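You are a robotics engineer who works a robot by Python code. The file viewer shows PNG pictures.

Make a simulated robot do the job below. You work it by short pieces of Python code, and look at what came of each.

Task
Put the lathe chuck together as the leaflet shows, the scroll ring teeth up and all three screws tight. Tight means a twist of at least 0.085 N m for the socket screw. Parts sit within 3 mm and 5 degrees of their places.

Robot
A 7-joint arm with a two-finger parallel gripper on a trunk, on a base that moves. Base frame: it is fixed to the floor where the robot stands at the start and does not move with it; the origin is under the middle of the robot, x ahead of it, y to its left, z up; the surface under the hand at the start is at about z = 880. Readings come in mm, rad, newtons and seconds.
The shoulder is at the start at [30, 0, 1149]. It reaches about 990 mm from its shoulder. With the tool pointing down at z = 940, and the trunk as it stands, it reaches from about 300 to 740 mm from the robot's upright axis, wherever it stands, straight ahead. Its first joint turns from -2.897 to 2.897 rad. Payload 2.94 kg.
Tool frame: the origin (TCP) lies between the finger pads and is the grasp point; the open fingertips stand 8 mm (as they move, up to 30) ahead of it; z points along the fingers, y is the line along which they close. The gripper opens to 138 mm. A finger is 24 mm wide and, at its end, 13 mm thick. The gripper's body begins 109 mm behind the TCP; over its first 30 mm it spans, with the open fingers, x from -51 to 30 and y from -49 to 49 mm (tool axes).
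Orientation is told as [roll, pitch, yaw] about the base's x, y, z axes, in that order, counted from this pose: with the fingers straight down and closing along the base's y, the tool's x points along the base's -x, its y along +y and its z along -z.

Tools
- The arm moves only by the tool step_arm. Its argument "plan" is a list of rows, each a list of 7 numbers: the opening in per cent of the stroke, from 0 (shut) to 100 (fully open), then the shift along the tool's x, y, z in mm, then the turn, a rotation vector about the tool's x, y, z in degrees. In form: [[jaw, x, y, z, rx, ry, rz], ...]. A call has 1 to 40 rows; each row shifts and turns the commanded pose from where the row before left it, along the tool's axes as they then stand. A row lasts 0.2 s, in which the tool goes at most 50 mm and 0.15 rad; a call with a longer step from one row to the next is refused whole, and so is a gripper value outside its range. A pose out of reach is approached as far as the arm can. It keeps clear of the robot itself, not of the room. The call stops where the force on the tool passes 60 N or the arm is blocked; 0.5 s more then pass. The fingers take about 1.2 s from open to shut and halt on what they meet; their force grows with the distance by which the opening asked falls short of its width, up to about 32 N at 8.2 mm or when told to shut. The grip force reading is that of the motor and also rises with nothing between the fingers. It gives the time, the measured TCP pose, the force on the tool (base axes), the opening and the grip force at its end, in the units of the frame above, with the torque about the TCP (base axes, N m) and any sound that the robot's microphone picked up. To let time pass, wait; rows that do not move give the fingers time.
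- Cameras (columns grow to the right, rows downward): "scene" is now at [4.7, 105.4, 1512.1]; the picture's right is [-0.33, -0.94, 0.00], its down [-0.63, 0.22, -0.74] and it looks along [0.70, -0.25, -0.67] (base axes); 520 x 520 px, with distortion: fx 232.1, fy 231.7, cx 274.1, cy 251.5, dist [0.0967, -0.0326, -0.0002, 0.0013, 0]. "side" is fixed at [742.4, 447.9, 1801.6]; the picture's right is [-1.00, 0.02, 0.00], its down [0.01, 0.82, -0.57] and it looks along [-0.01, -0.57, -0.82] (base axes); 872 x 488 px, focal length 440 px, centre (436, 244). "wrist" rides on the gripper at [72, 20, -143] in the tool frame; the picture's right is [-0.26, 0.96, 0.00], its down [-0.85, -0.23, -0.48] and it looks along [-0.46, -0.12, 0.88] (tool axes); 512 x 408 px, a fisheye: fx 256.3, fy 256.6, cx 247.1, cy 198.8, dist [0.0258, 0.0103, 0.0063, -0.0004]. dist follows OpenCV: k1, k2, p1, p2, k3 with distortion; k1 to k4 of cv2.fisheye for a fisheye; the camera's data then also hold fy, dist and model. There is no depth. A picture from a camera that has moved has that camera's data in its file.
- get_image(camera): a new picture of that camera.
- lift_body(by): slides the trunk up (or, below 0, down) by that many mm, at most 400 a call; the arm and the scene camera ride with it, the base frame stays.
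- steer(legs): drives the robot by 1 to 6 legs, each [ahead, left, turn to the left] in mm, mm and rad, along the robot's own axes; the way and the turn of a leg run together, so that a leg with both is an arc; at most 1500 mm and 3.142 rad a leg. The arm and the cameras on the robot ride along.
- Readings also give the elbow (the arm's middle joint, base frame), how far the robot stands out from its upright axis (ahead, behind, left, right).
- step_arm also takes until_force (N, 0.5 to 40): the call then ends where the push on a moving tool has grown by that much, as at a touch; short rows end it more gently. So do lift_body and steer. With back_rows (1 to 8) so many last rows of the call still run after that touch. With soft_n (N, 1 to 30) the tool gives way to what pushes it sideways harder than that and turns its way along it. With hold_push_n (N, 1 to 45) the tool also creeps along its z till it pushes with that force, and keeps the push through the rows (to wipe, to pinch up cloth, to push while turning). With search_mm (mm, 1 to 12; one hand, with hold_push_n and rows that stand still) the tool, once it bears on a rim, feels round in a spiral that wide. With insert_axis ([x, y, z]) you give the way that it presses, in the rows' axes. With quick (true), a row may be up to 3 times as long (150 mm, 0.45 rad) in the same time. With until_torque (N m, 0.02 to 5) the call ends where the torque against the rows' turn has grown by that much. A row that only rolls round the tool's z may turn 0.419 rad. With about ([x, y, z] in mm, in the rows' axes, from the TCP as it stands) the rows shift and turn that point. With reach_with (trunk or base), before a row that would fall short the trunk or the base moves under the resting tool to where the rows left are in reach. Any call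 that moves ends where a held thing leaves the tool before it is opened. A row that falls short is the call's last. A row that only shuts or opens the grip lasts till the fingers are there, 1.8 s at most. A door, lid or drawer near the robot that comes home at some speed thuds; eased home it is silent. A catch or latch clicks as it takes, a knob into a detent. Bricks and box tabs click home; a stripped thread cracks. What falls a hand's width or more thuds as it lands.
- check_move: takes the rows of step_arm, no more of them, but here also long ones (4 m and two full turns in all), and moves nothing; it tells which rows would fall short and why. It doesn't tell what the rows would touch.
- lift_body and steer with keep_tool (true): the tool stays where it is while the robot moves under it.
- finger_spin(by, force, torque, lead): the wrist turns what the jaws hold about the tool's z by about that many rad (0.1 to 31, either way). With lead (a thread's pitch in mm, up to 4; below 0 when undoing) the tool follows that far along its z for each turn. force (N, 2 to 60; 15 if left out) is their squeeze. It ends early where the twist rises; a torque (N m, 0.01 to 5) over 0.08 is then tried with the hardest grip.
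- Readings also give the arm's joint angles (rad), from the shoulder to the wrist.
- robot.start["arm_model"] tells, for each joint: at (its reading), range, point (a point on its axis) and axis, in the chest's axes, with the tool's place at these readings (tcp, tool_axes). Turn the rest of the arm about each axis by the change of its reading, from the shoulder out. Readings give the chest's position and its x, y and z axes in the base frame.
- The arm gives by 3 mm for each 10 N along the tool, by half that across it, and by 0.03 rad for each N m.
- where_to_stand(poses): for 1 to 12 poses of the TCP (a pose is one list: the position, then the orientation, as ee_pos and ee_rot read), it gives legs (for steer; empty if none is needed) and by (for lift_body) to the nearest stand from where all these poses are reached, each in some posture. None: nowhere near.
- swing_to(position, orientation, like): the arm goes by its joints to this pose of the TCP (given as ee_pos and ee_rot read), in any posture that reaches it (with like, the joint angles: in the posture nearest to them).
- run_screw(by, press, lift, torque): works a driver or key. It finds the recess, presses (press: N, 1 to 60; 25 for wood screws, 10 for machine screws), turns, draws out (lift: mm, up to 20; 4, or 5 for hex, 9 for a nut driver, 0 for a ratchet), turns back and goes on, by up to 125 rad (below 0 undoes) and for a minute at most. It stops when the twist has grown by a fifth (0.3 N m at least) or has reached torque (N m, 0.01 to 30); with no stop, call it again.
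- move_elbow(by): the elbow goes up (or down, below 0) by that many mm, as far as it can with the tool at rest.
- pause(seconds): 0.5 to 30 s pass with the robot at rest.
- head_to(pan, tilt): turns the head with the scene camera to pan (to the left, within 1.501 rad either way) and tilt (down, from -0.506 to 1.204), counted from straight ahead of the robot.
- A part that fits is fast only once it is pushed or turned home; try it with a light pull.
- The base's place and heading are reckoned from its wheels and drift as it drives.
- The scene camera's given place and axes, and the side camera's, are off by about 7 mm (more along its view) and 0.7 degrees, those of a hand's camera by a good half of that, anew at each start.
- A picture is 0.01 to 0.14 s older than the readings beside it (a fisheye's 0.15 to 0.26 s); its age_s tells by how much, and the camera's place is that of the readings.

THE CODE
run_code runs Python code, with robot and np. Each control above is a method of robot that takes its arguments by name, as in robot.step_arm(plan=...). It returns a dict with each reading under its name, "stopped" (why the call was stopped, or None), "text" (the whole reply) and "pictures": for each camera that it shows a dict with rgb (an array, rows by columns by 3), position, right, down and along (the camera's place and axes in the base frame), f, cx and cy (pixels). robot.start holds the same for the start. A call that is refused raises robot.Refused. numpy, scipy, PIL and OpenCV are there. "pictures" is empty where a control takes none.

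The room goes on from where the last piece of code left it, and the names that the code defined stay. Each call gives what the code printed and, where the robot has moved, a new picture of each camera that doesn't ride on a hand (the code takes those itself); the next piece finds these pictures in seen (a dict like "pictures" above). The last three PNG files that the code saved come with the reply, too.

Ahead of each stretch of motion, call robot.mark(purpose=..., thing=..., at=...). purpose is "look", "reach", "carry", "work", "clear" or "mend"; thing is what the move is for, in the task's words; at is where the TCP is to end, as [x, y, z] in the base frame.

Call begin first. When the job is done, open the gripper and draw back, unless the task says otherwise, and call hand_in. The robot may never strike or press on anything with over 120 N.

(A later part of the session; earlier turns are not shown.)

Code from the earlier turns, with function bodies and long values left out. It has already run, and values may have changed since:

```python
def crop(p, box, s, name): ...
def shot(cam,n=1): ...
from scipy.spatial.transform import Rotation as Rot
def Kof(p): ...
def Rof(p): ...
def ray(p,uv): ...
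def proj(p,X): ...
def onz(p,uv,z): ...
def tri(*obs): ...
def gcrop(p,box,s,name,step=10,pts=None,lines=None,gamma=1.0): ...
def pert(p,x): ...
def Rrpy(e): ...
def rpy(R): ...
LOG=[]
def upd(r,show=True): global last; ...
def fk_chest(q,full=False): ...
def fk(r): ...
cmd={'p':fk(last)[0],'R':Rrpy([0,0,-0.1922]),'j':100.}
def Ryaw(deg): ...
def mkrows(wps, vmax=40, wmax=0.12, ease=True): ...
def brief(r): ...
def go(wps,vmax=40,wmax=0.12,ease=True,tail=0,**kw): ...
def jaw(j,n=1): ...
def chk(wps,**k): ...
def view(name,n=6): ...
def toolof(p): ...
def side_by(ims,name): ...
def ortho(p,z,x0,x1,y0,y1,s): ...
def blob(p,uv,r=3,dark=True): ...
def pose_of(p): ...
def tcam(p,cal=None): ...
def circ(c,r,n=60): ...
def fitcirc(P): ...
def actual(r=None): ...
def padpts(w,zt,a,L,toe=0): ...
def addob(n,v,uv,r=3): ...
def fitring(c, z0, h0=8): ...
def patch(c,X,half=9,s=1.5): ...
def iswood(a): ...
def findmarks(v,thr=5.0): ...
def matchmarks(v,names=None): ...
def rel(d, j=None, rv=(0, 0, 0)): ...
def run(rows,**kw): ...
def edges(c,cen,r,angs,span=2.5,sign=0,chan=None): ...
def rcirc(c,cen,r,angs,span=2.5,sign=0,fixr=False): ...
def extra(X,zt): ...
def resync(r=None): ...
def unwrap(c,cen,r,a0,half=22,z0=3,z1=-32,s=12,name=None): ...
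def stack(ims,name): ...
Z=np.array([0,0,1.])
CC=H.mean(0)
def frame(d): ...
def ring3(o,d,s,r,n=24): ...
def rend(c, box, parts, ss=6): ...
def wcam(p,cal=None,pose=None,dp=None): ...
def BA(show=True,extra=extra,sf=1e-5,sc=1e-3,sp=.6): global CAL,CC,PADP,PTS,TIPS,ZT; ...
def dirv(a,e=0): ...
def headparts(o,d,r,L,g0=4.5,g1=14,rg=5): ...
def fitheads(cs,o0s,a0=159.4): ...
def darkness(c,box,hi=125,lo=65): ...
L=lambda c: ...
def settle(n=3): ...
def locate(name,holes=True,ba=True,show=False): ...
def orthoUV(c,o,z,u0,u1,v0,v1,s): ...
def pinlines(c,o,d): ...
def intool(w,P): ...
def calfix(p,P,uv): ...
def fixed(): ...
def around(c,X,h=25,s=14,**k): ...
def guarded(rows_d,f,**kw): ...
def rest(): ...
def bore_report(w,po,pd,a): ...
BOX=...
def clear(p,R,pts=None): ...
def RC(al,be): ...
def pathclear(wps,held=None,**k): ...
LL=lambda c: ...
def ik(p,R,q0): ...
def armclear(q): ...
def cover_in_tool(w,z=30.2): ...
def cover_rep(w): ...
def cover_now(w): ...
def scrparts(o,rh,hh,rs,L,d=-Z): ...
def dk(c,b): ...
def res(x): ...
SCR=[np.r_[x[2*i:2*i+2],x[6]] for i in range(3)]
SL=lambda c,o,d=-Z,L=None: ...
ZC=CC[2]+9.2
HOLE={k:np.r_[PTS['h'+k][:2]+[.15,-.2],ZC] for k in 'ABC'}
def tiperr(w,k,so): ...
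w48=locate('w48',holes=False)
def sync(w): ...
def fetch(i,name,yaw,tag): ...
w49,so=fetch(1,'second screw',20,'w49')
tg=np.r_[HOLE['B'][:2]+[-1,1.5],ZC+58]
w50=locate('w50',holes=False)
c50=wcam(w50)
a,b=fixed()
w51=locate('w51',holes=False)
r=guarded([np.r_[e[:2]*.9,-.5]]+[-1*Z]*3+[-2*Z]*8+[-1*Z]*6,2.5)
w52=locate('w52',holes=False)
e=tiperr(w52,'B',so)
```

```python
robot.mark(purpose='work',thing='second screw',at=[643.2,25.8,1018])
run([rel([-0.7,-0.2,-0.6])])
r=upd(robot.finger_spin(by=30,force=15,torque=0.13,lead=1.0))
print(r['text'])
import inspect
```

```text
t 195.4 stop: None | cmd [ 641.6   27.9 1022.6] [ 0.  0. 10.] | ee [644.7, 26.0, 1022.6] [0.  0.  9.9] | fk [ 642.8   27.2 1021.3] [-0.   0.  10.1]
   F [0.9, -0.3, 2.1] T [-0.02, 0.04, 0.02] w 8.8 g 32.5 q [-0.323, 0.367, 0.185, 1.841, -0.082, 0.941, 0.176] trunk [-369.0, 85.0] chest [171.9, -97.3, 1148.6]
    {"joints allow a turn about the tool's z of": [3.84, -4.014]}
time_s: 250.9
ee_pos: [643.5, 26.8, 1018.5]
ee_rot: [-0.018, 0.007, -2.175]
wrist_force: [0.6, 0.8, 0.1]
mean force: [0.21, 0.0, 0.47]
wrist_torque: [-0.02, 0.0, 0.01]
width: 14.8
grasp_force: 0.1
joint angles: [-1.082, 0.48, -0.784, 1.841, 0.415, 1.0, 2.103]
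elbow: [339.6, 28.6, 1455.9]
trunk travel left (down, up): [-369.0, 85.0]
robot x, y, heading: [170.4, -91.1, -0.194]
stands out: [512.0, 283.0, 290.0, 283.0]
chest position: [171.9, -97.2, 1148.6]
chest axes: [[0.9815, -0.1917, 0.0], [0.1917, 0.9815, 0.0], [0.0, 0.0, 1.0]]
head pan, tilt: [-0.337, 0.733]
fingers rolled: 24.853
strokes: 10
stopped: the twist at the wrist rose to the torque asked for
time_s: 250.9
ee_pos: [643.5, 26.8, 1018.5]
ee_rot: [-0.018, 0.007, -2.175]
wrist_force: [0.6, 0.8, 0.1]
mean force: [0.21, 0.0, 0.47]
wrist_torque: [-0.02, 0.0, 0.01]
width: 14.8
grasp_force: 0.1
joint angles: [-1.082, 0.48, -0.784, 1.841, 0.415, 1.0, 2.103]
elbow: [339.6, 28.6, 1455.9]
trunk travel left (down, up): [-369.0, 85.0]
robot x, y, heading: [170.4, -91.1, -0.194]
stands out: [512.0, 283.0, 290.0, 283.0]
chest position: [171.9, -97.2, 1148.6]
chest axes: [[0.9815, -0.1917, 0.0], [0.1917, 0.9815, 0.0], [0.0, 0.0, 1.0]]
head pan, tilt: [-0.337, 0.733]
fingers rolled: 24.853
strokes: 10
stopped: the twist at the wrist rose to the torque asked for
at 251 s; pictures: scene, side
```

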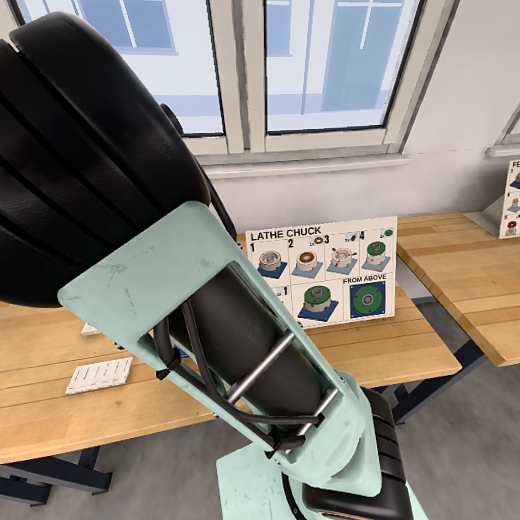

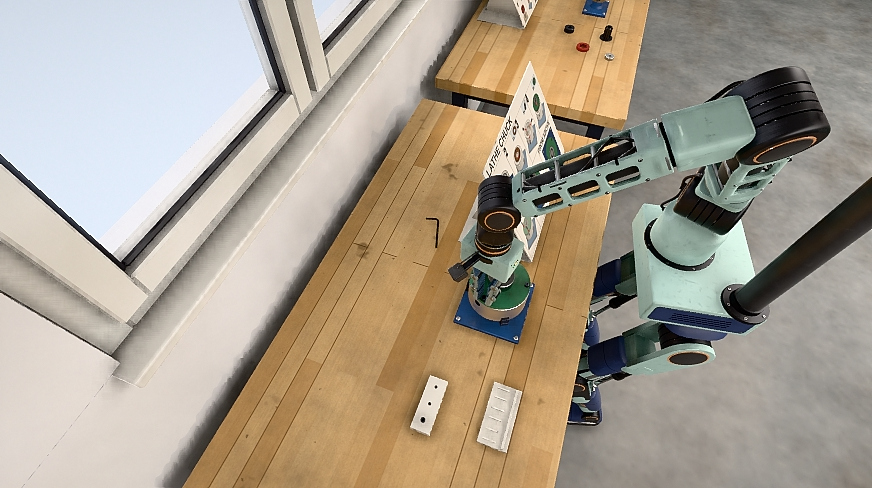

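```python
w=locate('s2done',holes=False)
c=wcam(w)
gcrop(w,(195,135,295,225),10,'a.png',gamma=.6,lines=[proj(c,circ(HOLE['B'],5.,40))])
from PIL import Image
Image.fromarray(w['rgb']).resize((1024,816)).save('b.png')
for y in range(-240,181,15):
    print(y,clear(np.r_[HOLE['C'][:2],1018.],Ryaw(y)))
print(BOX)
for L in LOG:
    if 'fingers rolled' in L: print({k:L[k] for k in ('ee_rot','joint angles','fingers rolled','strokes','elbow')})
i=[k for k,L in enumerate(LOG) if 'fingers rolled' in L]
for k in i: print(LOG[k-1]['text'])
```

```text
cost 724.3 cal [0.667 2.603 1.103] [-0.195 -0.399  0.364] sd [0.144 0.119 0.439] [0.015 0.016 0.04 ] zt 878.99 0.45 pad [11.788 32.556  0.515  1.693] tips [ 7.708 19.926 22.364 29.212] CC [605.097 -15.308 979.215] 55.99 [167.49   47.538 -72.546]
s2done marks 42 read [ 643.49   26.38 1018.16] fit [ 643.26   25.82 1018.33] [  -0.96    0.29 -124.61]
-240 {'bodyfull': 64.0, 'green': 64.0, 'black': 123.0, 'link': 53.0, 'fing': 60.0, 'cam': 5.0, 'wrist': 80.0}
-225 {'bodyfull': 54.0, 'green': 54.0, 'black': 115.0, 'link': 45.0, 'fing': 59.0, 'cam': 13.0, 'wrist': 72.0}
-210 {'bodyfull': 49.0, 'green': 49.0, 'black': 106.0, 'link': 43.0, 'fing': 61.0, 'cam': 35.0, 'wrist': 70.0}
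-195 {'bodyfull': 51.0, 'green': 51.0, 'black': 97.0, 'link': 46.0, 'fing': 62.0, 'cam': 52.0, 'wrist': 74.0}
-180 {'bodyfull': 56.0, 'green': 56.0, 'black': 87.0, 'link': 43.0, 'fing': 60.0, 'cam': 62.0, 'wrist': 82.0}
-165 {'bodyfull': 55.0, 'green': 55.0, 'black': 79.0, 'link': 44.0, 'fing': 60.0, 'cam': 73.0, 'wrist': 84.0}
-150 {'bodyfull': 47.0, 'green': 49.0, 'black': 70.0, 'link': 50.0, 'fing': 62.0, 'cam': 87.0, 'wrist': 80.0}
-135 {'bodyfull': 37.0, 'green': 50.0, 'black': 59.0, 'link': 58.0, 'fing': 68.0, 'cam': 102.0, 'wrist': 72.0}
-120 {'bodyfull': 37.0, 'green': 57.0, 'black': 51.0, 'link': 69.0, 'fing': 75.0, 'cam': 116.0, 'wrist': 70.0}
-105 {'bodyfull': 48.0, 'green': 69.0, 'black': 50.0, 'link': 79.0, 'fing': 77.0, 'cam': 130.0, 'wrist': 74.0}
-90 {'bodyfull': 55.0, 'green': 75.0, 'black': 55.0, 'link': 75.0, 'fing': 69.0, 'cam': 138.0, 'wrist': 82.0}
-75 {'bodyfull': 53.0, 'green': 73.0, 'black': 53.0, 'link': 64.0, 'fing': 64.0, 'cam': 138.0, 'wrist': 84.0}
-60 {'bodyfull': 45.0, 'green': 64.0, 'black': 50.0, 'link': 53.0, 'fing': 60.0, 'cam': 135.0, 'wrist': 80.0}
-45 {'bodyfull': 36.0, 'green': 54.0, 'black': 53.0, 'link': 45.0, 'fing': 59.0, 'cam': 130.0, 'wrist': 72.0}
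-30 {'bodyfull': 39.0, 'green': 49.0, 'black': 62.0, 'link': 43.0, 'fing': 61.0, 'cam': 125.0, 'wrist': 70.0}
-15 {'bodyfull': 50.0, 'green': 51.0, 'black': 75.0, 'link': 46.0, 'fing': 62.0, 'cam': 119.0, 'wrist': 74.0}
0 {'bodyfull': 56.0, 'green': 56.0, 'black': 83.0, 'link': 43.0, 'fing': 60.0, 'cam': 111.0, 'wrist': 82.0}
15 {'bodyfull': 55.0, 'green': 55.0, 'black': 93.0, 'link': 44.0, 'fing': 60.0, 'cam': 104.0, 'wrist': 84.0}
30 {'bodyfull': 49.0, 'green': 49.0, 'black': 103.0, 'link': 50.0, 'fing': 62.0, 'cam': 95.0, 'wrist': 80.0}
45 {'bodyfull': 50.0, 'green': 50.0, 'black': 113.0, 'link': 58.0, 'fing': 68.0, 'cam': 82.0, 'wrist': 72.0}
60 {'bodyfull': 57.0, 'green': 57.0, 'black': 122.0, 'link': 69.0, 'fing': 75.0, 'cam': 64.0, 'wrist': 70.0}
75 {'bodyfull': 69.0, 'green': 69.0, 'black': 129.0, 'link': 79.0, 'fing': 77.0, 'cam': 42.0, 'wrist': 74.0}
90 {'bodyfull': 75.0, 'green': 75.0, 'black': 134.0, 'link': 75.0, 'fing': 69.0, 'cam': 20.0, 'wrist': 82.0}
105 {'bodyfull': 73.0, 'green': 73.0, 'black': 130.0, 'link': 64.0, 'fing': 64.0, 'cam': 9.0, 'wrist': 84.0}
120 {'bodyfull': 64.0, 'green': 64.0, 'black': 123.0, 'link': 53.0, 'fing': 60.0, 'cam': 5.0, 'wrist': 80.0}
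135 {'bodyfull': 54.0, 'green': 54.0, 'black': 115.0, 'link': 45.0, 'fing': 59.0, 'cam': 13.0, 'wrist': 72.0}
150 {'bodyfull': 49.0, 'green': 49.0, 'black': 106.0, 'link': 43.0, 'fing': 61.0, 'cam': 35.0, 'wrist': 70.0}
165 {'bodyfull': 51.0, 'green': 51.0, 'black': 97.0, 'link': 46.0, 'fing': 62.0, 'cam': 52.0, 'wrist': 74.0}
180 {'bodyfull': 56.0, 'green': 56.0, 'black': 87.0, 'link': 43.0, 'fing': 60.0, 'cam': 62.0, 'wrist': 82.0}
{'bodyfull': ([-51, -49, -175], [30, 49, -109]), 'green': ([-30, -49, -175], [30, 49, -109]), 'black': ([-51, -24, -175], [-30, 24, -109]), 'link': ([-17, -50, -109], [17, 50, -40]), 'fing': ([-16, -32, -40], [16, 32, 30]), 'cam': ([30, -5, -190], [105, 48, -130]), 'wrist': ([-45, -45, -320], [45, 45, -175])}
{'ee_rot': [0.001, 0.004, 0.485], 'joint angles': [-0.241, 0.141, 0.241, 2.173, -0.044, 0.836, -0.168], 'fingers rolled': 25.726, 'strokes': 11, 'elbow': [281.8, -88.3, 1500.3]}
{'ee_rot': [-0.018, 0.007, -2.175], 'joint angles': [-1.082, 0.48, -0.784, 1.841, 0.415, 1.0, 2.103], 'fingers rolled': 24.853, 'strokes': 10, 'elbow': [339.6, 28.6, 1455.9]}
time_s: 122.3
ee_pos: [550.7, -3.9, 1021.6]
ee_rot: [0.001, 0.002, 0.075]
wrist_force: [-0.1, 0.3, -0.3]
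mean force: [-0.04, -0.2, -0.04]
wrist_torque: [0.03, 0.02, 0.03]
width: 9.5
grasp_force: 31.5
joint angles: [-0.363, 0.131, 0.112, 2.169, -0.019, 0.843, 0.218]
elbow: [280.1, -83.0, 1503.9]
trunk travel left (down, up): [-369.0, 85.0]
robot x, y, heading: [170.4, -91.1, -0.194]
stands out: [409.0, 283.0, 283.0, 283.0]
chest position: [171.9, -97.2, 1148.6]
chest axes: [[0.9815, -0.1917, 0.0], [0.1917, 0.9815, 0.0], [0.0, 0.0, 1.0]]
head pan, tilt: [-0.337, 0.733]
time_s: 195.4
ee_pos: [644.7, 26.0, 1022.6]
ee_rot: [0.0, 0.0, 0.173]
wrist_force: [0.9, -0.3, 2.1]
wrist_torque: [-0.02, 0.04, 0.02]
width: 8.8
grasp_force: 32.5
joint angles: [-0.323, 0.367, 0.185, 1.841, -0.082, 0.941, 0.176]
elbow: [354.6, -72.7, 1473.5]
joints allow a turn about the tool's z of: [3.84, -4.014]
trunk travel left (down, up): [-369.0, 85.0]
robot x, y, heading: [170.4, -91.1, -0.194]
stands out: [494.0, 283.0, 283.0, 283.0]
chest position: [171.9, -97.3, 1148.6]
chest axes: [[0.9814, -0.1917, 0.0], [0.1917, 0.9814, 0.0001], [0.0, -0.0001, 1.0]]
head pan, tilt: [-0.337, 0.733]
at 251 s; pictures: a.png, b.png
```

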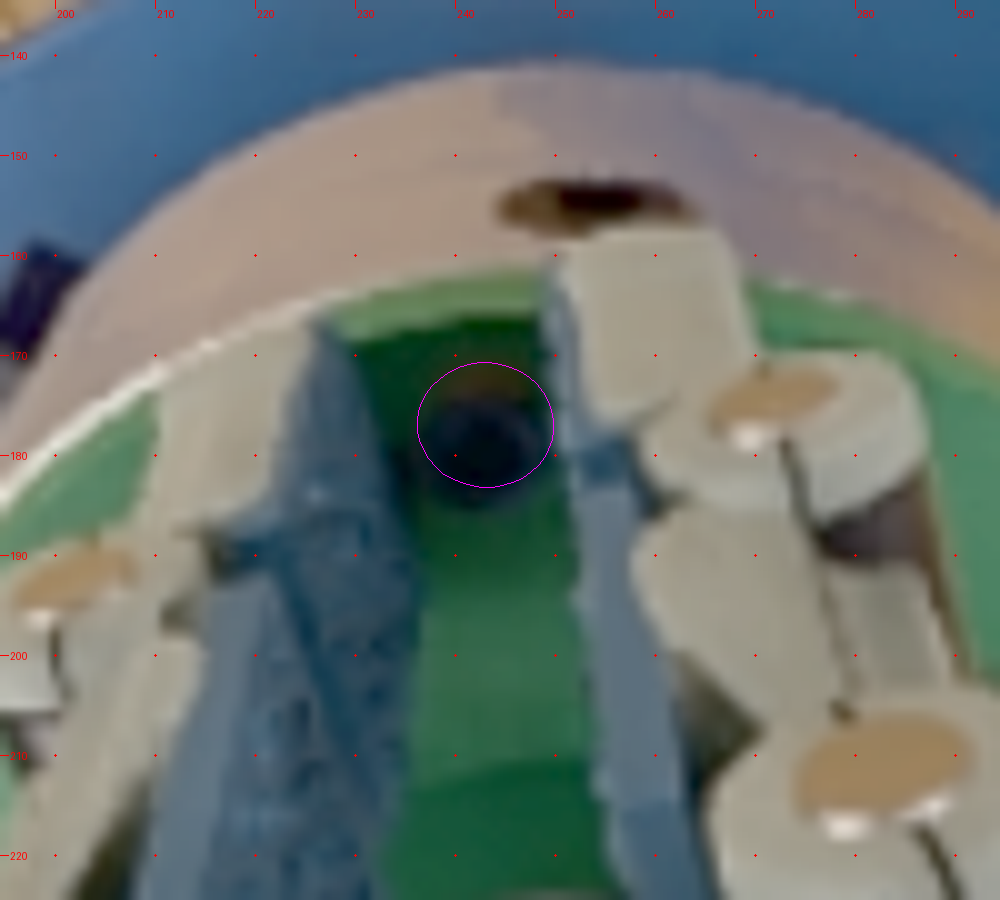

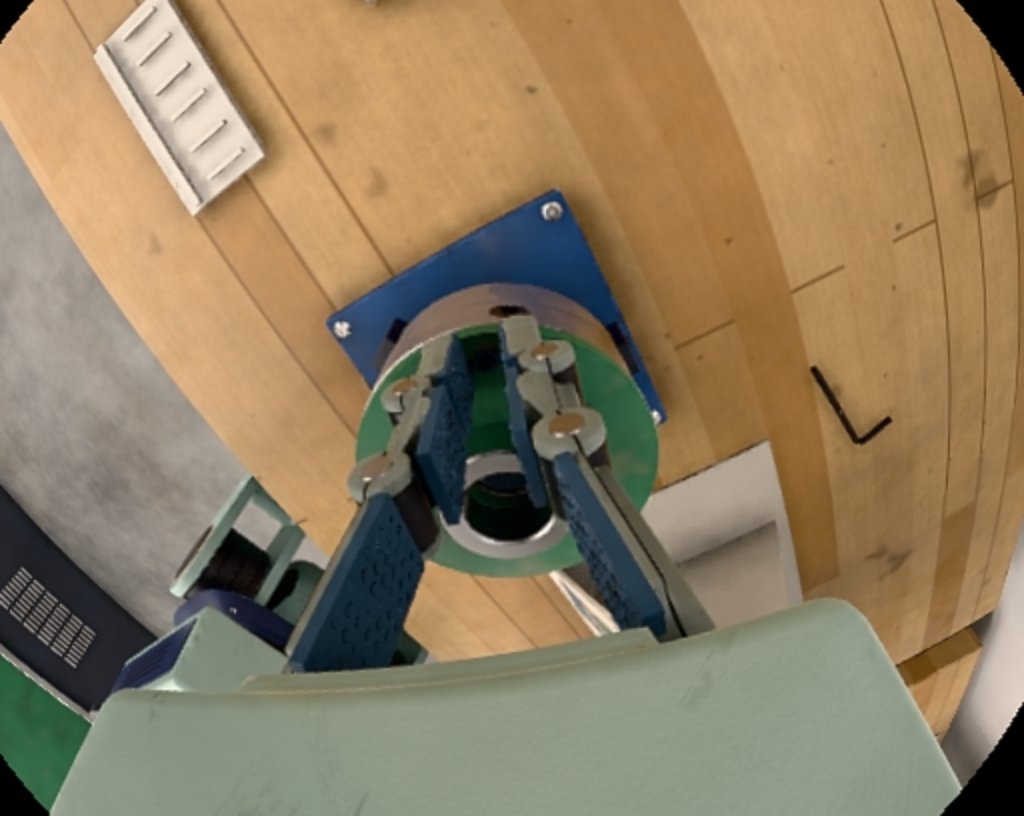

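```python
sync(w); cmd['p']+=[-0.5,0.7,0.3]
tg=SCR[2].copy(); tg[2]=933
print(chk([(cmd['p']+[0,0,32],None,None),(tg+[0,0,70],Ryaw(-50),None),(tg,None,None)]))
```

```text
every row is in reach
None
at 251 s; pictures: scene, side
```

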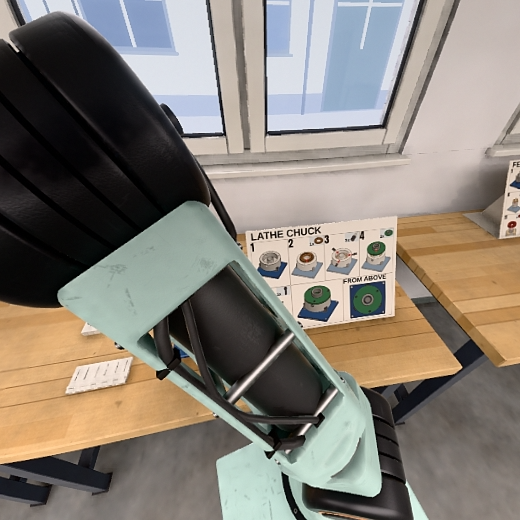

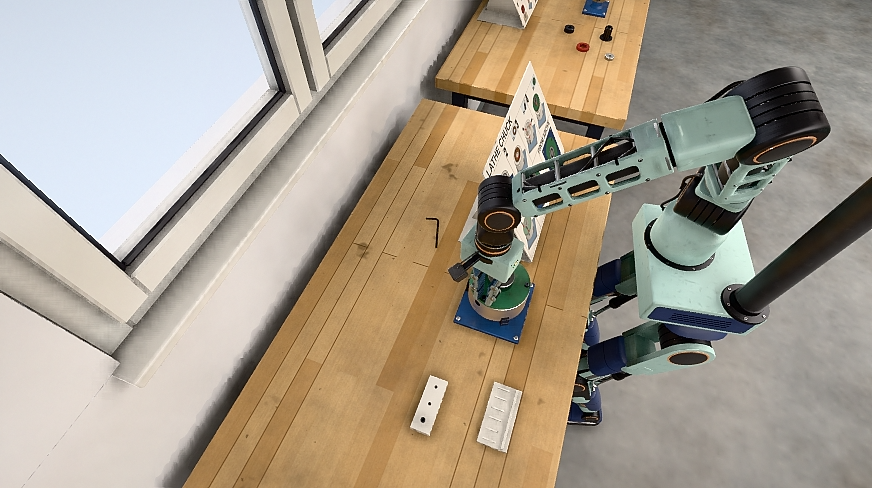

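```python
tg=SCR[2].copy(); tg[2]=945
robot.mark(purpose='reach',thing='third screw',at=[float(tg[0]),float(tg[1]),933.3])
p=cmd['p']; mid=p+(tg-p)*.35; mid[2]=1053; m2=p+(tg-p)*.88; m2[2]=1002
go([(p+[0,0,14],None,None),(p+[1,2,32],Ryaw(-120),None),(mid,Ryaw(-95),16),(m2,Ryaw(-56),None),(tg+[0,0,15],Ryaw(-50),None),(tg,None,None)],vmax=32,wmax=0.14,tail=3)
w=locate('s3a',holes=False)
tg[2]=933.4; d=tg-w['pose'][0]; print(d)
Image.fromarray(w['rgb']).resize((1024,816)).save('a.png')
gcrop(w,(205,135,285,205),12,'b.png',gamma=.6,lines=SL(wcam(w),SCR[2]))
```

```text
t 254.4 stop: None | cmd [770.7 248.7 945. ] [  0.   0. -50.] | ee [769.4, 249.1, 946.8] [ -0.3   1.1 -49.7] | fk [767.1 249.9 945.8] [ -0.3   1.2 -49.7]
   F [-0.4, -0.5, 0.0] T [0.0, -0.01, 0.01] w 22.1 g 0.2 q [-0.883, 1.066, -0.356, 0.86, 0.346, 1.271, 1.271] trunk [-369.0, 85.0] chest [171.9, -97.1, 1148.6]
    {'mean force': [0.12, 0.02, 0.04], "joints allow a turn about the tool's z of": [1.92, -4.712]}
cost 769.2 cal [0.674 2.577 1.029] [-0.197 -0.405  0.353] sd [0.143 0.118 0.438] [0.014 0.016 0.039] zt 878.98 0.45 pad [11.787 32.586  0.513  1.683] tips [ 7.659 19.843 22.28  29.092] CC [605.145 -15.325 979.233] 56.01 [167.499  47.546 -72.536]
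s3a marks 84 read [768.61 249.63 946.44] fit [768.35 248.58 946.67] [ -0.35   1.16 -49.66]
[  2.362   0.111 -13.272]
at 254 s; pictures: scene, side, a.png, b.png
```

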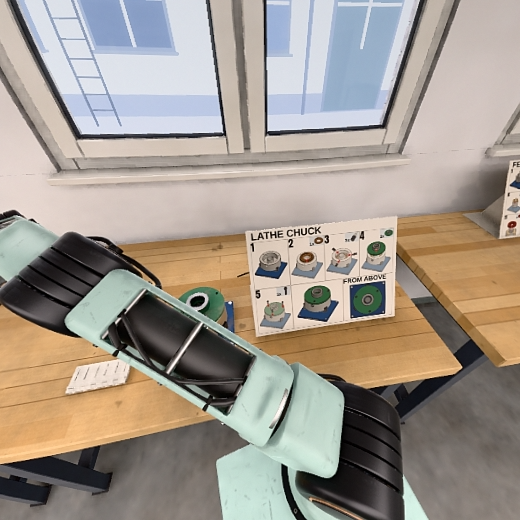

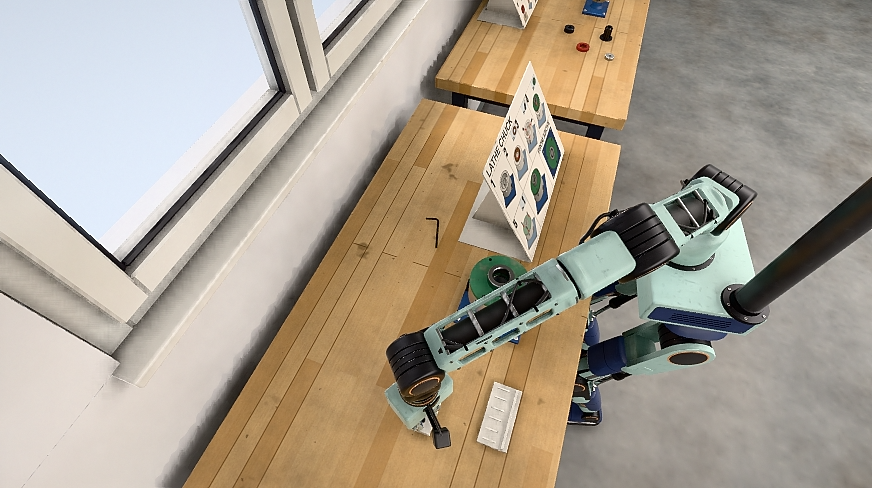

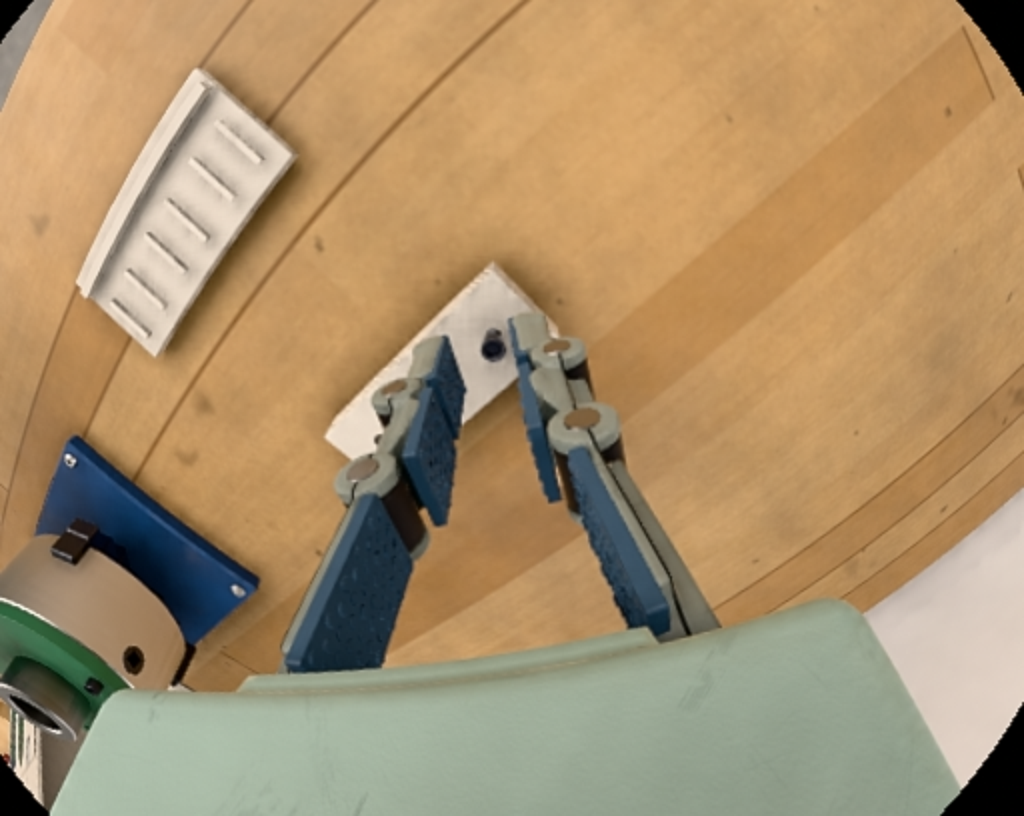

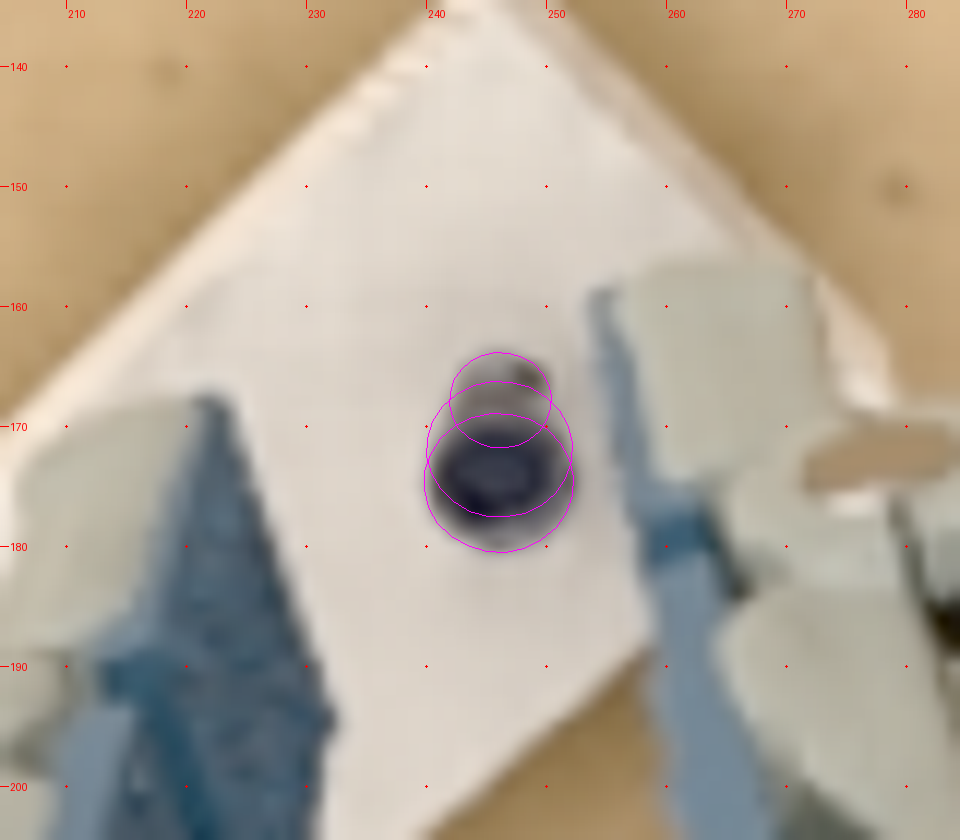

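```python
rv=np.degrees(Rot.from_matrix(w['pose'][1].T@Ryaw(-50)).as_rotvec()); rv[2]=0; print(rv)
Rk=cmd['R'].copy()
r=run([rel(d*[.7,.7,.3],rv=rv),rel(d*[.3,.3,.4]),rel(d*[0,0,.3],13)]+settle(3)); cmd['R']=Rk
w=locate('s3b',holes=False); so=intool(w,SCR[2]); print('screw in tool',so)
gcrop(w,(205,145,285,215),12,'b.png',gamma=.6,lines=SL(wcam(w),SCR[2]))
```

```text
[-0.35  -1.157  0.   ]
t 255.7 stop: None | cmd [773.1 248.8 931.7] [  0.3  -1.2 -50. ] | ee [769.8, 250.1, 933.9] [  0.1  -0.1 -49.7] | fk [769.6 250.7 932.3] [  0.1  -0.  -49.7]
   F [0.0, 0.6, -0.2] T [0.02, 0.02, -0.02] w 17.8 g 0.1 q [-0.894, 1.08, -0.361, 0.874, 0.337, 1.232, 1.278] trunk [-369.0, 85.0] chest [171.9, -97.2, 1148.6]
    {'mean force': [-0.01, -0.07, 0.18], "joints allow a turn about the tool's z of": [1.92, -4.712]}
cost 794.4 cal [0.676 2.557 1.014] [-0.2   -0.409  0.343] sd [0.142 0.117 0.437] [0.014 0.015 0.038] zt 878.99 0.45 pad [11.786 32.593  0.507  1.68 ] tips [ 7.643 19.815 22.25  29.047] CC [605.163 -15.324 979.253] 56.02 [167.508  47.552 -72.528]
s3b marks 65 read [770.83 250.22 933.46] fit [770.97 249.68 932.91] [  0.11  -0.04 -49.65]
screw in tool [-0.57  -0.883 23.247]
at 256 s; pictures: scene, side, b.png
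```

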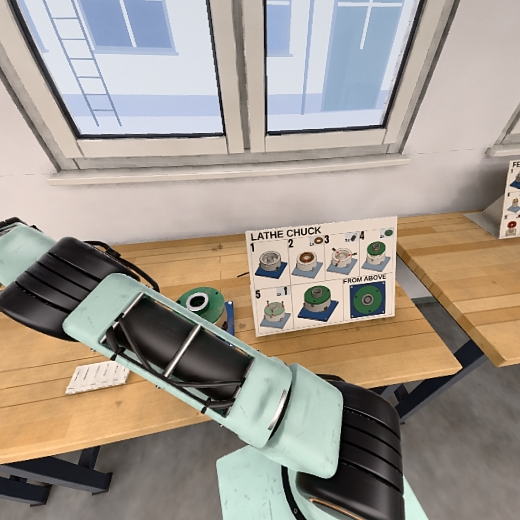

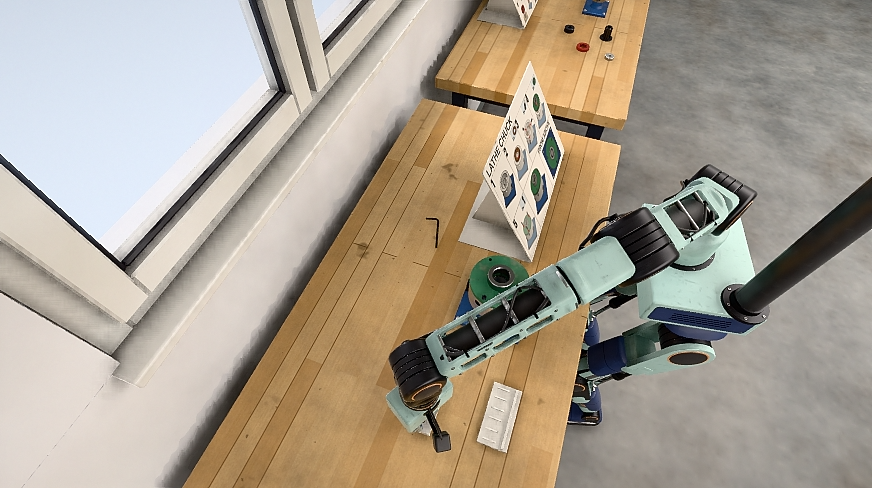

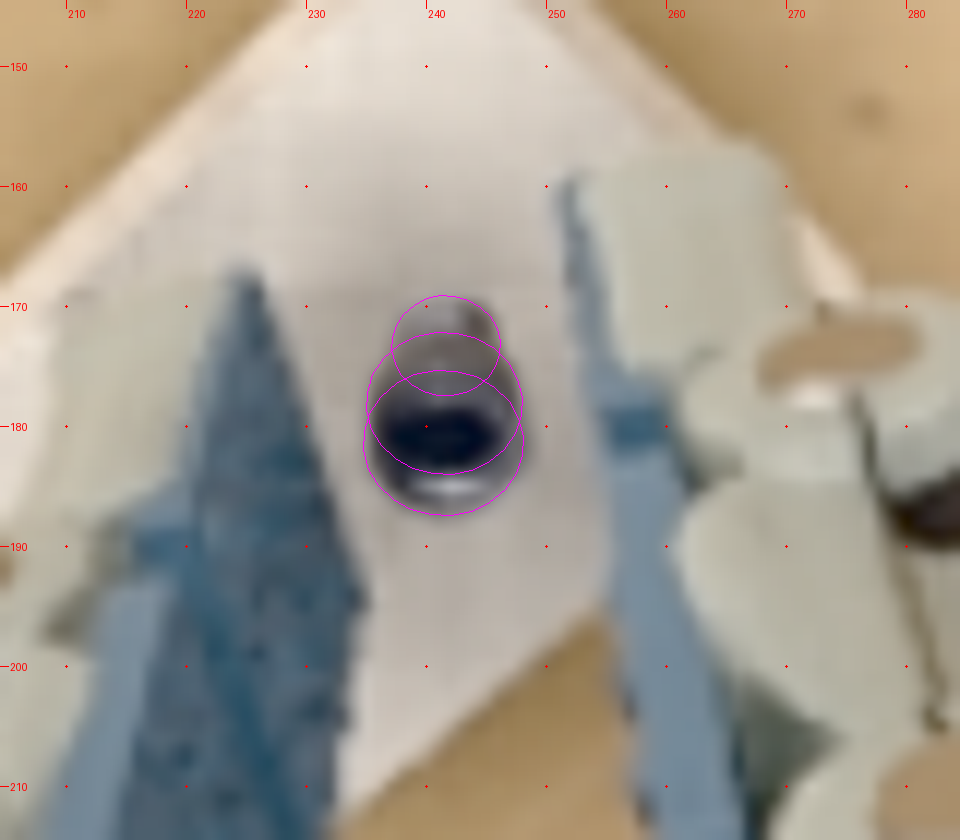

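```python
nd=w['pose'][1]@np.array([-0.2,-0.5,-0.4])
r=run([rel(nd)]+settle(1)+[rel([0,0,0],0)]+settle(2))
w=locate('s3c',holes=False); so=intool(w,SCR[2]); print('screw in tool',so)
gcrop(w,(205,145,285,215),12,'b.png',gamma=.6,lines=SL(wcam(w),SCR[2]))
tg=np.r_[HOLE['C'][:2]+[0,0],ZC+59]
p=cmd['p']
WP=[(p+[0,0,10],None,None),(p+[0,0,28],None,None),([752,195,1025],None,None),([700,50,1072],None,None),([645,-52,1074],None,None),(tg+[1,0,8],None,None),(tg,None,None)]
rows,poses=mkrows(WP,24)
for q in poses: print(q[0].round(1),'tip r from CC',np.linalg.norm(q[0][:2]-CC[:2]).round(0),'tipz',(q[0][2]-54).round(0),min(clear(q[0],q[1]).values()))
chk(WP)
```

```text
t 257.2 stop: None | cmd [772.8 248.3 932.1] [  0.   0. -50.] | ee [769.8, 250.0, 934.0] [  0.1  -0.1 -49.7] | fk [769.6 250.7 932.3] [  0.1  -0.  -49.7]
   F [0.4, 1.2, -0.6] T [-0.02, 0.04, -0.04] w 10.1 g 31.8 q [-0.894, 1.08, -0.361, 0.874, 0.337, 1.232, 1.278] trunk [-369.0, 85.0] chest [171.9, -97.2, 1148.6]
    {'mean force': [0.19, 0.06, 0.07], "joints allow a turn about the tool's z of": [1.92, -4.712]}
cost 813.7 cal [0.676 2.537 1.005] [-0.204 -0.411  0.334] sd [0.142 0.117 0.436] [0.014 0.015 0.037] zt 879.01 0.45 pad [11.786 32.598  0.501  1.677] tips [ 7.633 19.796 22.231 29.016] CC [605.177 -15.321 979.267] 56.01 [167.515  47.558 -72.521]
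s3c marks 71 read [770.83 250.17 933.51] fit [771.02 249.72 933.01] [  0.11  -0.04 -49.65]
screw in tool [-0.577 -0.947 23.342]
[772.8 248.3 940. ] tip r from CC 312.0 tipz 886.0 377.0
[772.8 248.3 957.2] tip r from CC 312.0 tipz 903.0 377.0
[771.1 243.9 977.3] tip r from CC 308.0 tipz 923.0 372.0
[765.7 230.4 996.3] tip r from CC 294.0 tipz 942.0 357.0
[ 758.7  212.4 1012.8] tip r from CC 275.0 tipz 959.0 338.0
[ 751.9  194.7 1025.2] tip r from CC 256.0 tipz 971.0 319.0
[ 745.6  177.3 1035. ] tip r from CC 238.0 tipz 981.0 301.0
[ 739.1  158.1 1044.2] tip r from CC 219.0 tipz 990.0 281.0
[ 732.2  137.6 1052.6] tip r from CC 199.0 tipz 999.0 259.0
[ 725.1  116.3 1059.8] tip r from CC 178.0 tipz 1006.0 238.0
[ 717.5   94.6 1065.7] tip r from CC 157.0 tipz 1012.0 216.0
[ 709.5   73.2 1069.8] tip r from CC 137.0 tipz 1016.0 194.0
[ 701.1   52.4 1071.9] tip r from CC 117.0 tipz 1018.0 172.0
[ 692.    31.7 1072.6] tip r from CC 99.0 tipz 1019.0 151.0
[ 682.3    9.9 1073.1] tip r from CC 81.0 tipz 1019.0 128.0
[ 671.8  -11.5 1073.6] tip r from CC 67.0 tipz 1020.0 106.0
[ 660.5  -31.3 1073.9] tip r from CC 58.0 tipz 1020.0 87.0
[ 648.3  -48.2 1074. ] tip r from CC 54.0 tipz 1020.0 72.0
[ 632.4  -63.  1067.9] tip r from CC 55.0 tipz 1014.0 59.0
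[ 623.   -69.  1055.3] tip r from CC 57.0 tipz 1001.0 53.0
[ 622.   -69.  1047.4] tip r from CC 56.0 tipz 993.0 50.0
every row is in reach
at 257 s; pictures: scene, side, b.png
```

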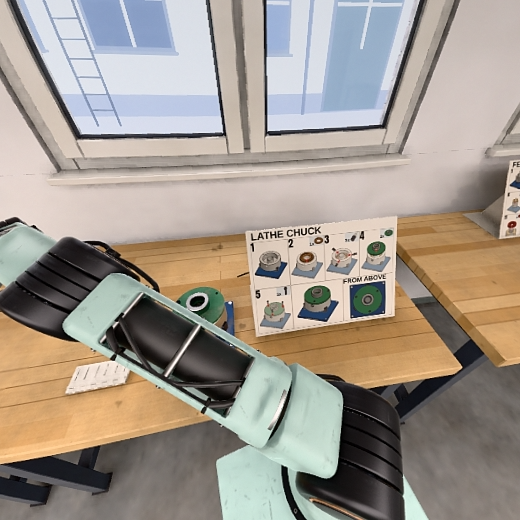

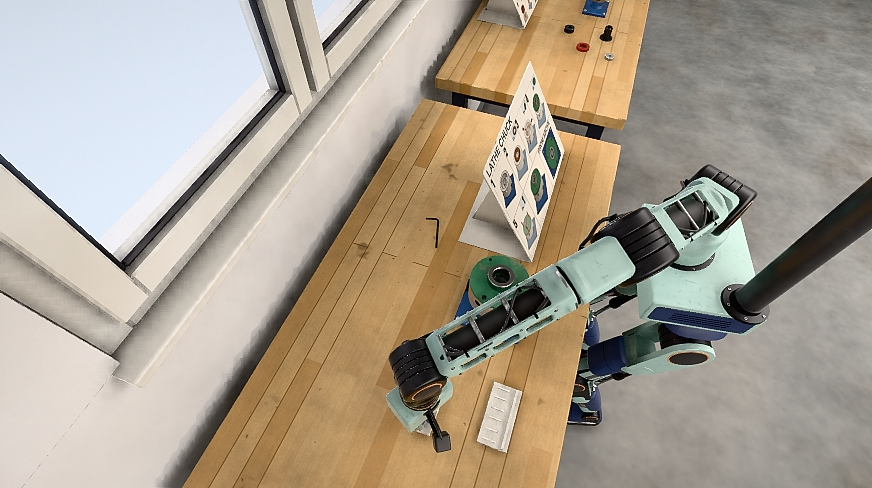

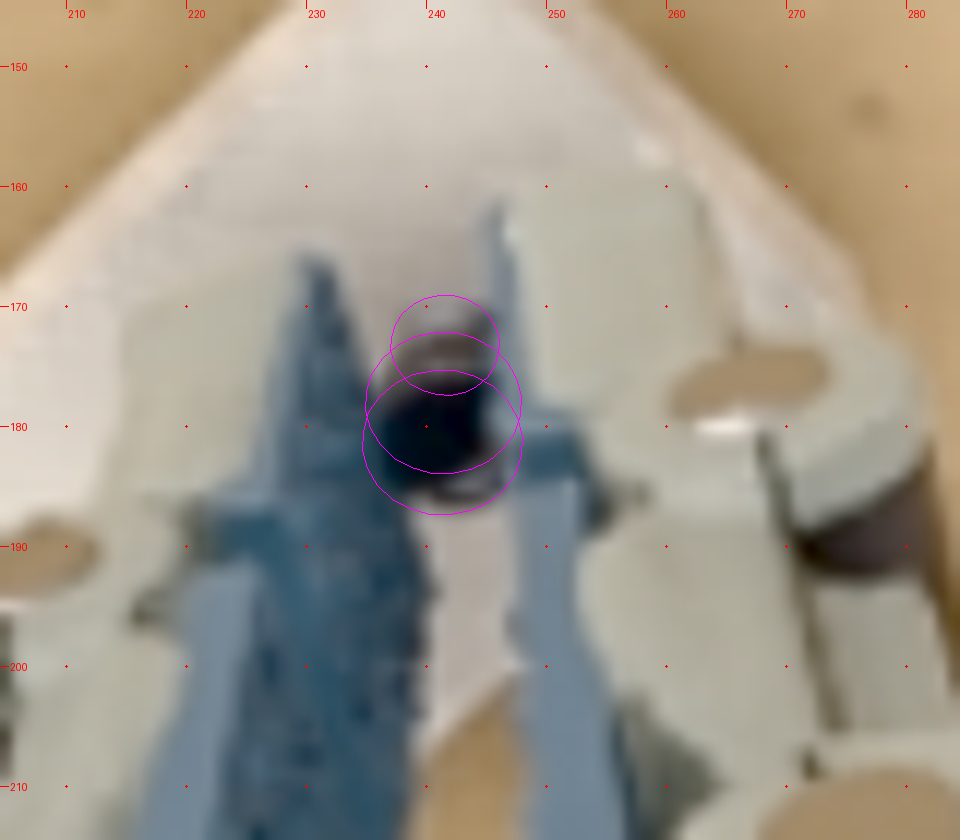

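```python
so[1]=0
tg=np.r_[HOLE['C'][:2]+[0,0.3],ZC+58]
robot.mark(purpose='carry',thing='third screw',at=[float(HOLE['C'][0]),float(HOLE['C'][1]),1022.])
p=cmd['p']
WP=[(p+[0,0,10],None,None),(p+[0,0,30],None,None),([752,195,1025],None,None),([700,50,1072],None,None),([645,-52,1074],None,None),(tg+[1,0,9],None,None),(tg,None,None)]
go(WP,vmax=24,tail=3)
w=locate('s3d',holes=False); e=tiperr(w,'C',so)
c=wcam(w); t,R=w['pose']
gcrop(w,(205,135,285,205),12,'b.png',gamma=.6,lines=[proj(c,circ(HOLE['C'],3.3,40)),proj(c,circ(t+R@(so+[0,0,30.7]),3.,40)),proj(c,circ(t+R@so,5.,40))])
Image.fromarray(w['rgb']).resize((1024,816)).save('a.png')
```

```text
t 262.1 stop: None | cmd [ 622.   -68.7 1046.4] [  0.   0. -50.] | ee [622.8, -68.9, 1047.1] [  0.1  -0.1 -49.7] | fk [ 620.4  -68.1 1046.1] [  0.2  -0.1 -49.7]
   F [-0.6, -0.2, 0.2] T [-0.01, -0.01, 0.02] w 10.1 g 32.9 q [-0.768, 0.267, -0.571, 1.951, 0.175, 0.969, 0.789] trunk [-369.0, 85.0] chest [171.9, -97.2, 1148.7]
    {'mean force': [-0.02, -0.23, -0.21], "joints allow a turn about the tool's z of": [2.967, -4.014]}
cost 821.5 cal [0.66  2.52  0.993] [-0.204 -0.412  0.329] sd [0.14  0.115 0.435] [0.014 0.015 0.036] zt 879.04 0.44 pad [11.783 32.611  0.484  1.667] tips [ 7.61  19.752 22.185 28.946] CC [605.211 -15.315 979.296] 56.01 [167.52   47.562 -72.517]
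s3d marks 53 read [ 621.88  -67.81 1046.65] fit [ 621.42  -68.2  1046.55] [  0.08  -0.09 -49.7 ]
hole - tip [ 0.1  -0.31 -4.06]
at 262 s; pictures: scene, side, b.png, a.png
```

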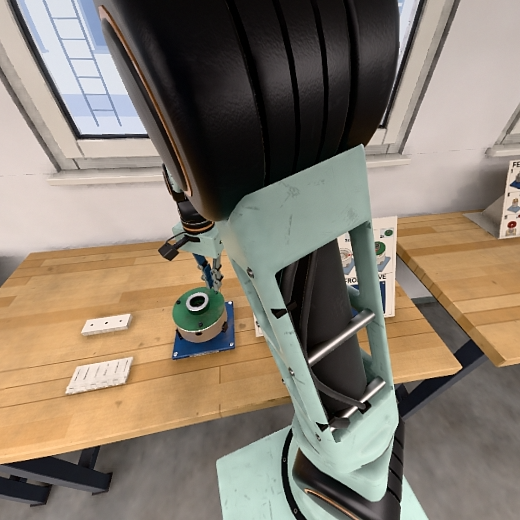

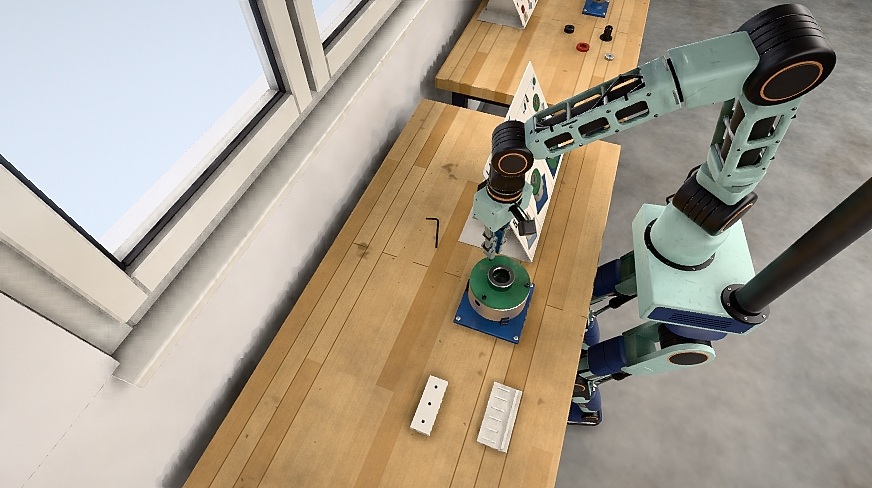

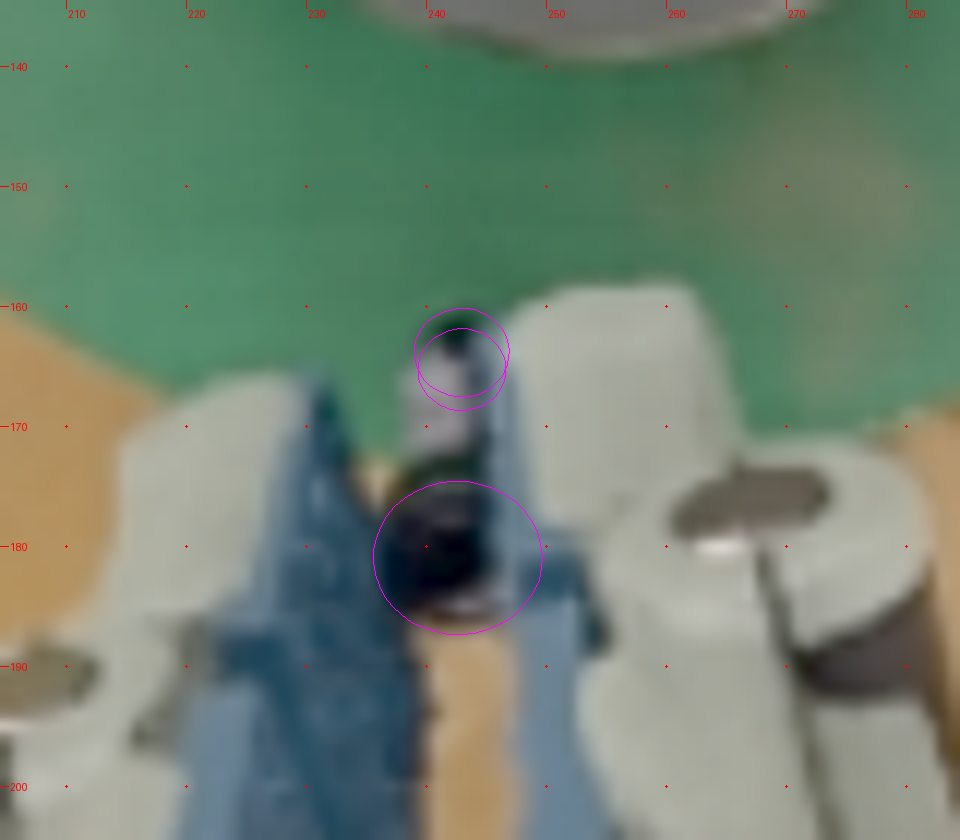

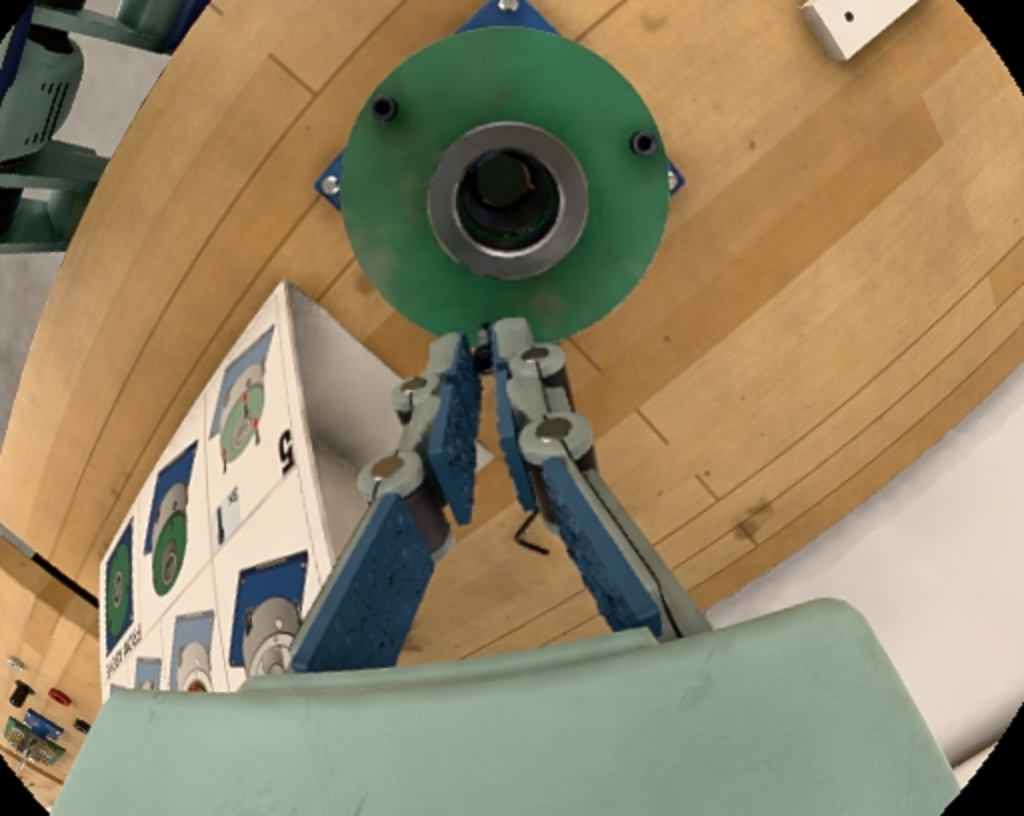

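```python
so[1]=-0.6; e=tiperr(w,'C',so)
r=guarded([np.r_[e[:2]*.9,-.5]]+[-1*Z]*3+[-2*Z]*8+[-1*Z]*6,2.5); rest()
w=locate('s3e',holes=False); e=tiperr(w,'C',so)
c=wcam(w); t,R=w['pose']
gcrop(w,(205,135,285,205),12,'b.png',gamma=.6,lines=[proj(c,circ(HOLE['C'],3.3,40)),proj(c,circ(t+R@so,5.,40))])
```

```text
hole - tip [ 0.55  0.08 -4.06]
t 266.0 stop: None | cmd [ 622.5  -68.6 1020.9] [  0.   0. -50.] | ee [622.5, -69.2, 1020.3] [  0.2  -0.1 -49.7] | fk [ 620.5  -67.6 1019.9] [  0.1  -0.  -49.6]
   F [-0.4, 0.2, -0.2] T [0.02, 0.01, -0.02] w 10.1 g 31.7 q [-0.749, 0.309, -0.553, 1.983, 0.206, 0.902, 0.763] trunk [-369.0, 85.0] chest [171.8, -97.3, 1148.7]
    {"joints allow a turn about the tool's z of": [2.967, -4.014]}
mean F [-0.63, -1.24, -0.48] T [-0.01, 0.01, -0.02] w 10.1
cost 830.9 cal [0.659 2.517 0.999] [-0.206 -0.411  0.33 ] sd [0.138 0.113 0.434] [0.014 0.015 0.036] zt 879.03 0.44 pad [11.783 32.609  0.484  1.668] tips [ 7.614 19.759 22.192 28.957] CC [605.207 -15.311 979.278] 56.01 [167.521  47.561 -72.517]
s3e marks 51 read [ 621.61  -68.72 1020.06] fit [ 621.72  -68.65 1020.78] [  0.1   -0.09 -49.72]
hole - tip [ 0.24  0.51 21.71]
at 267 s; pictures: scene, side, b.png
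```

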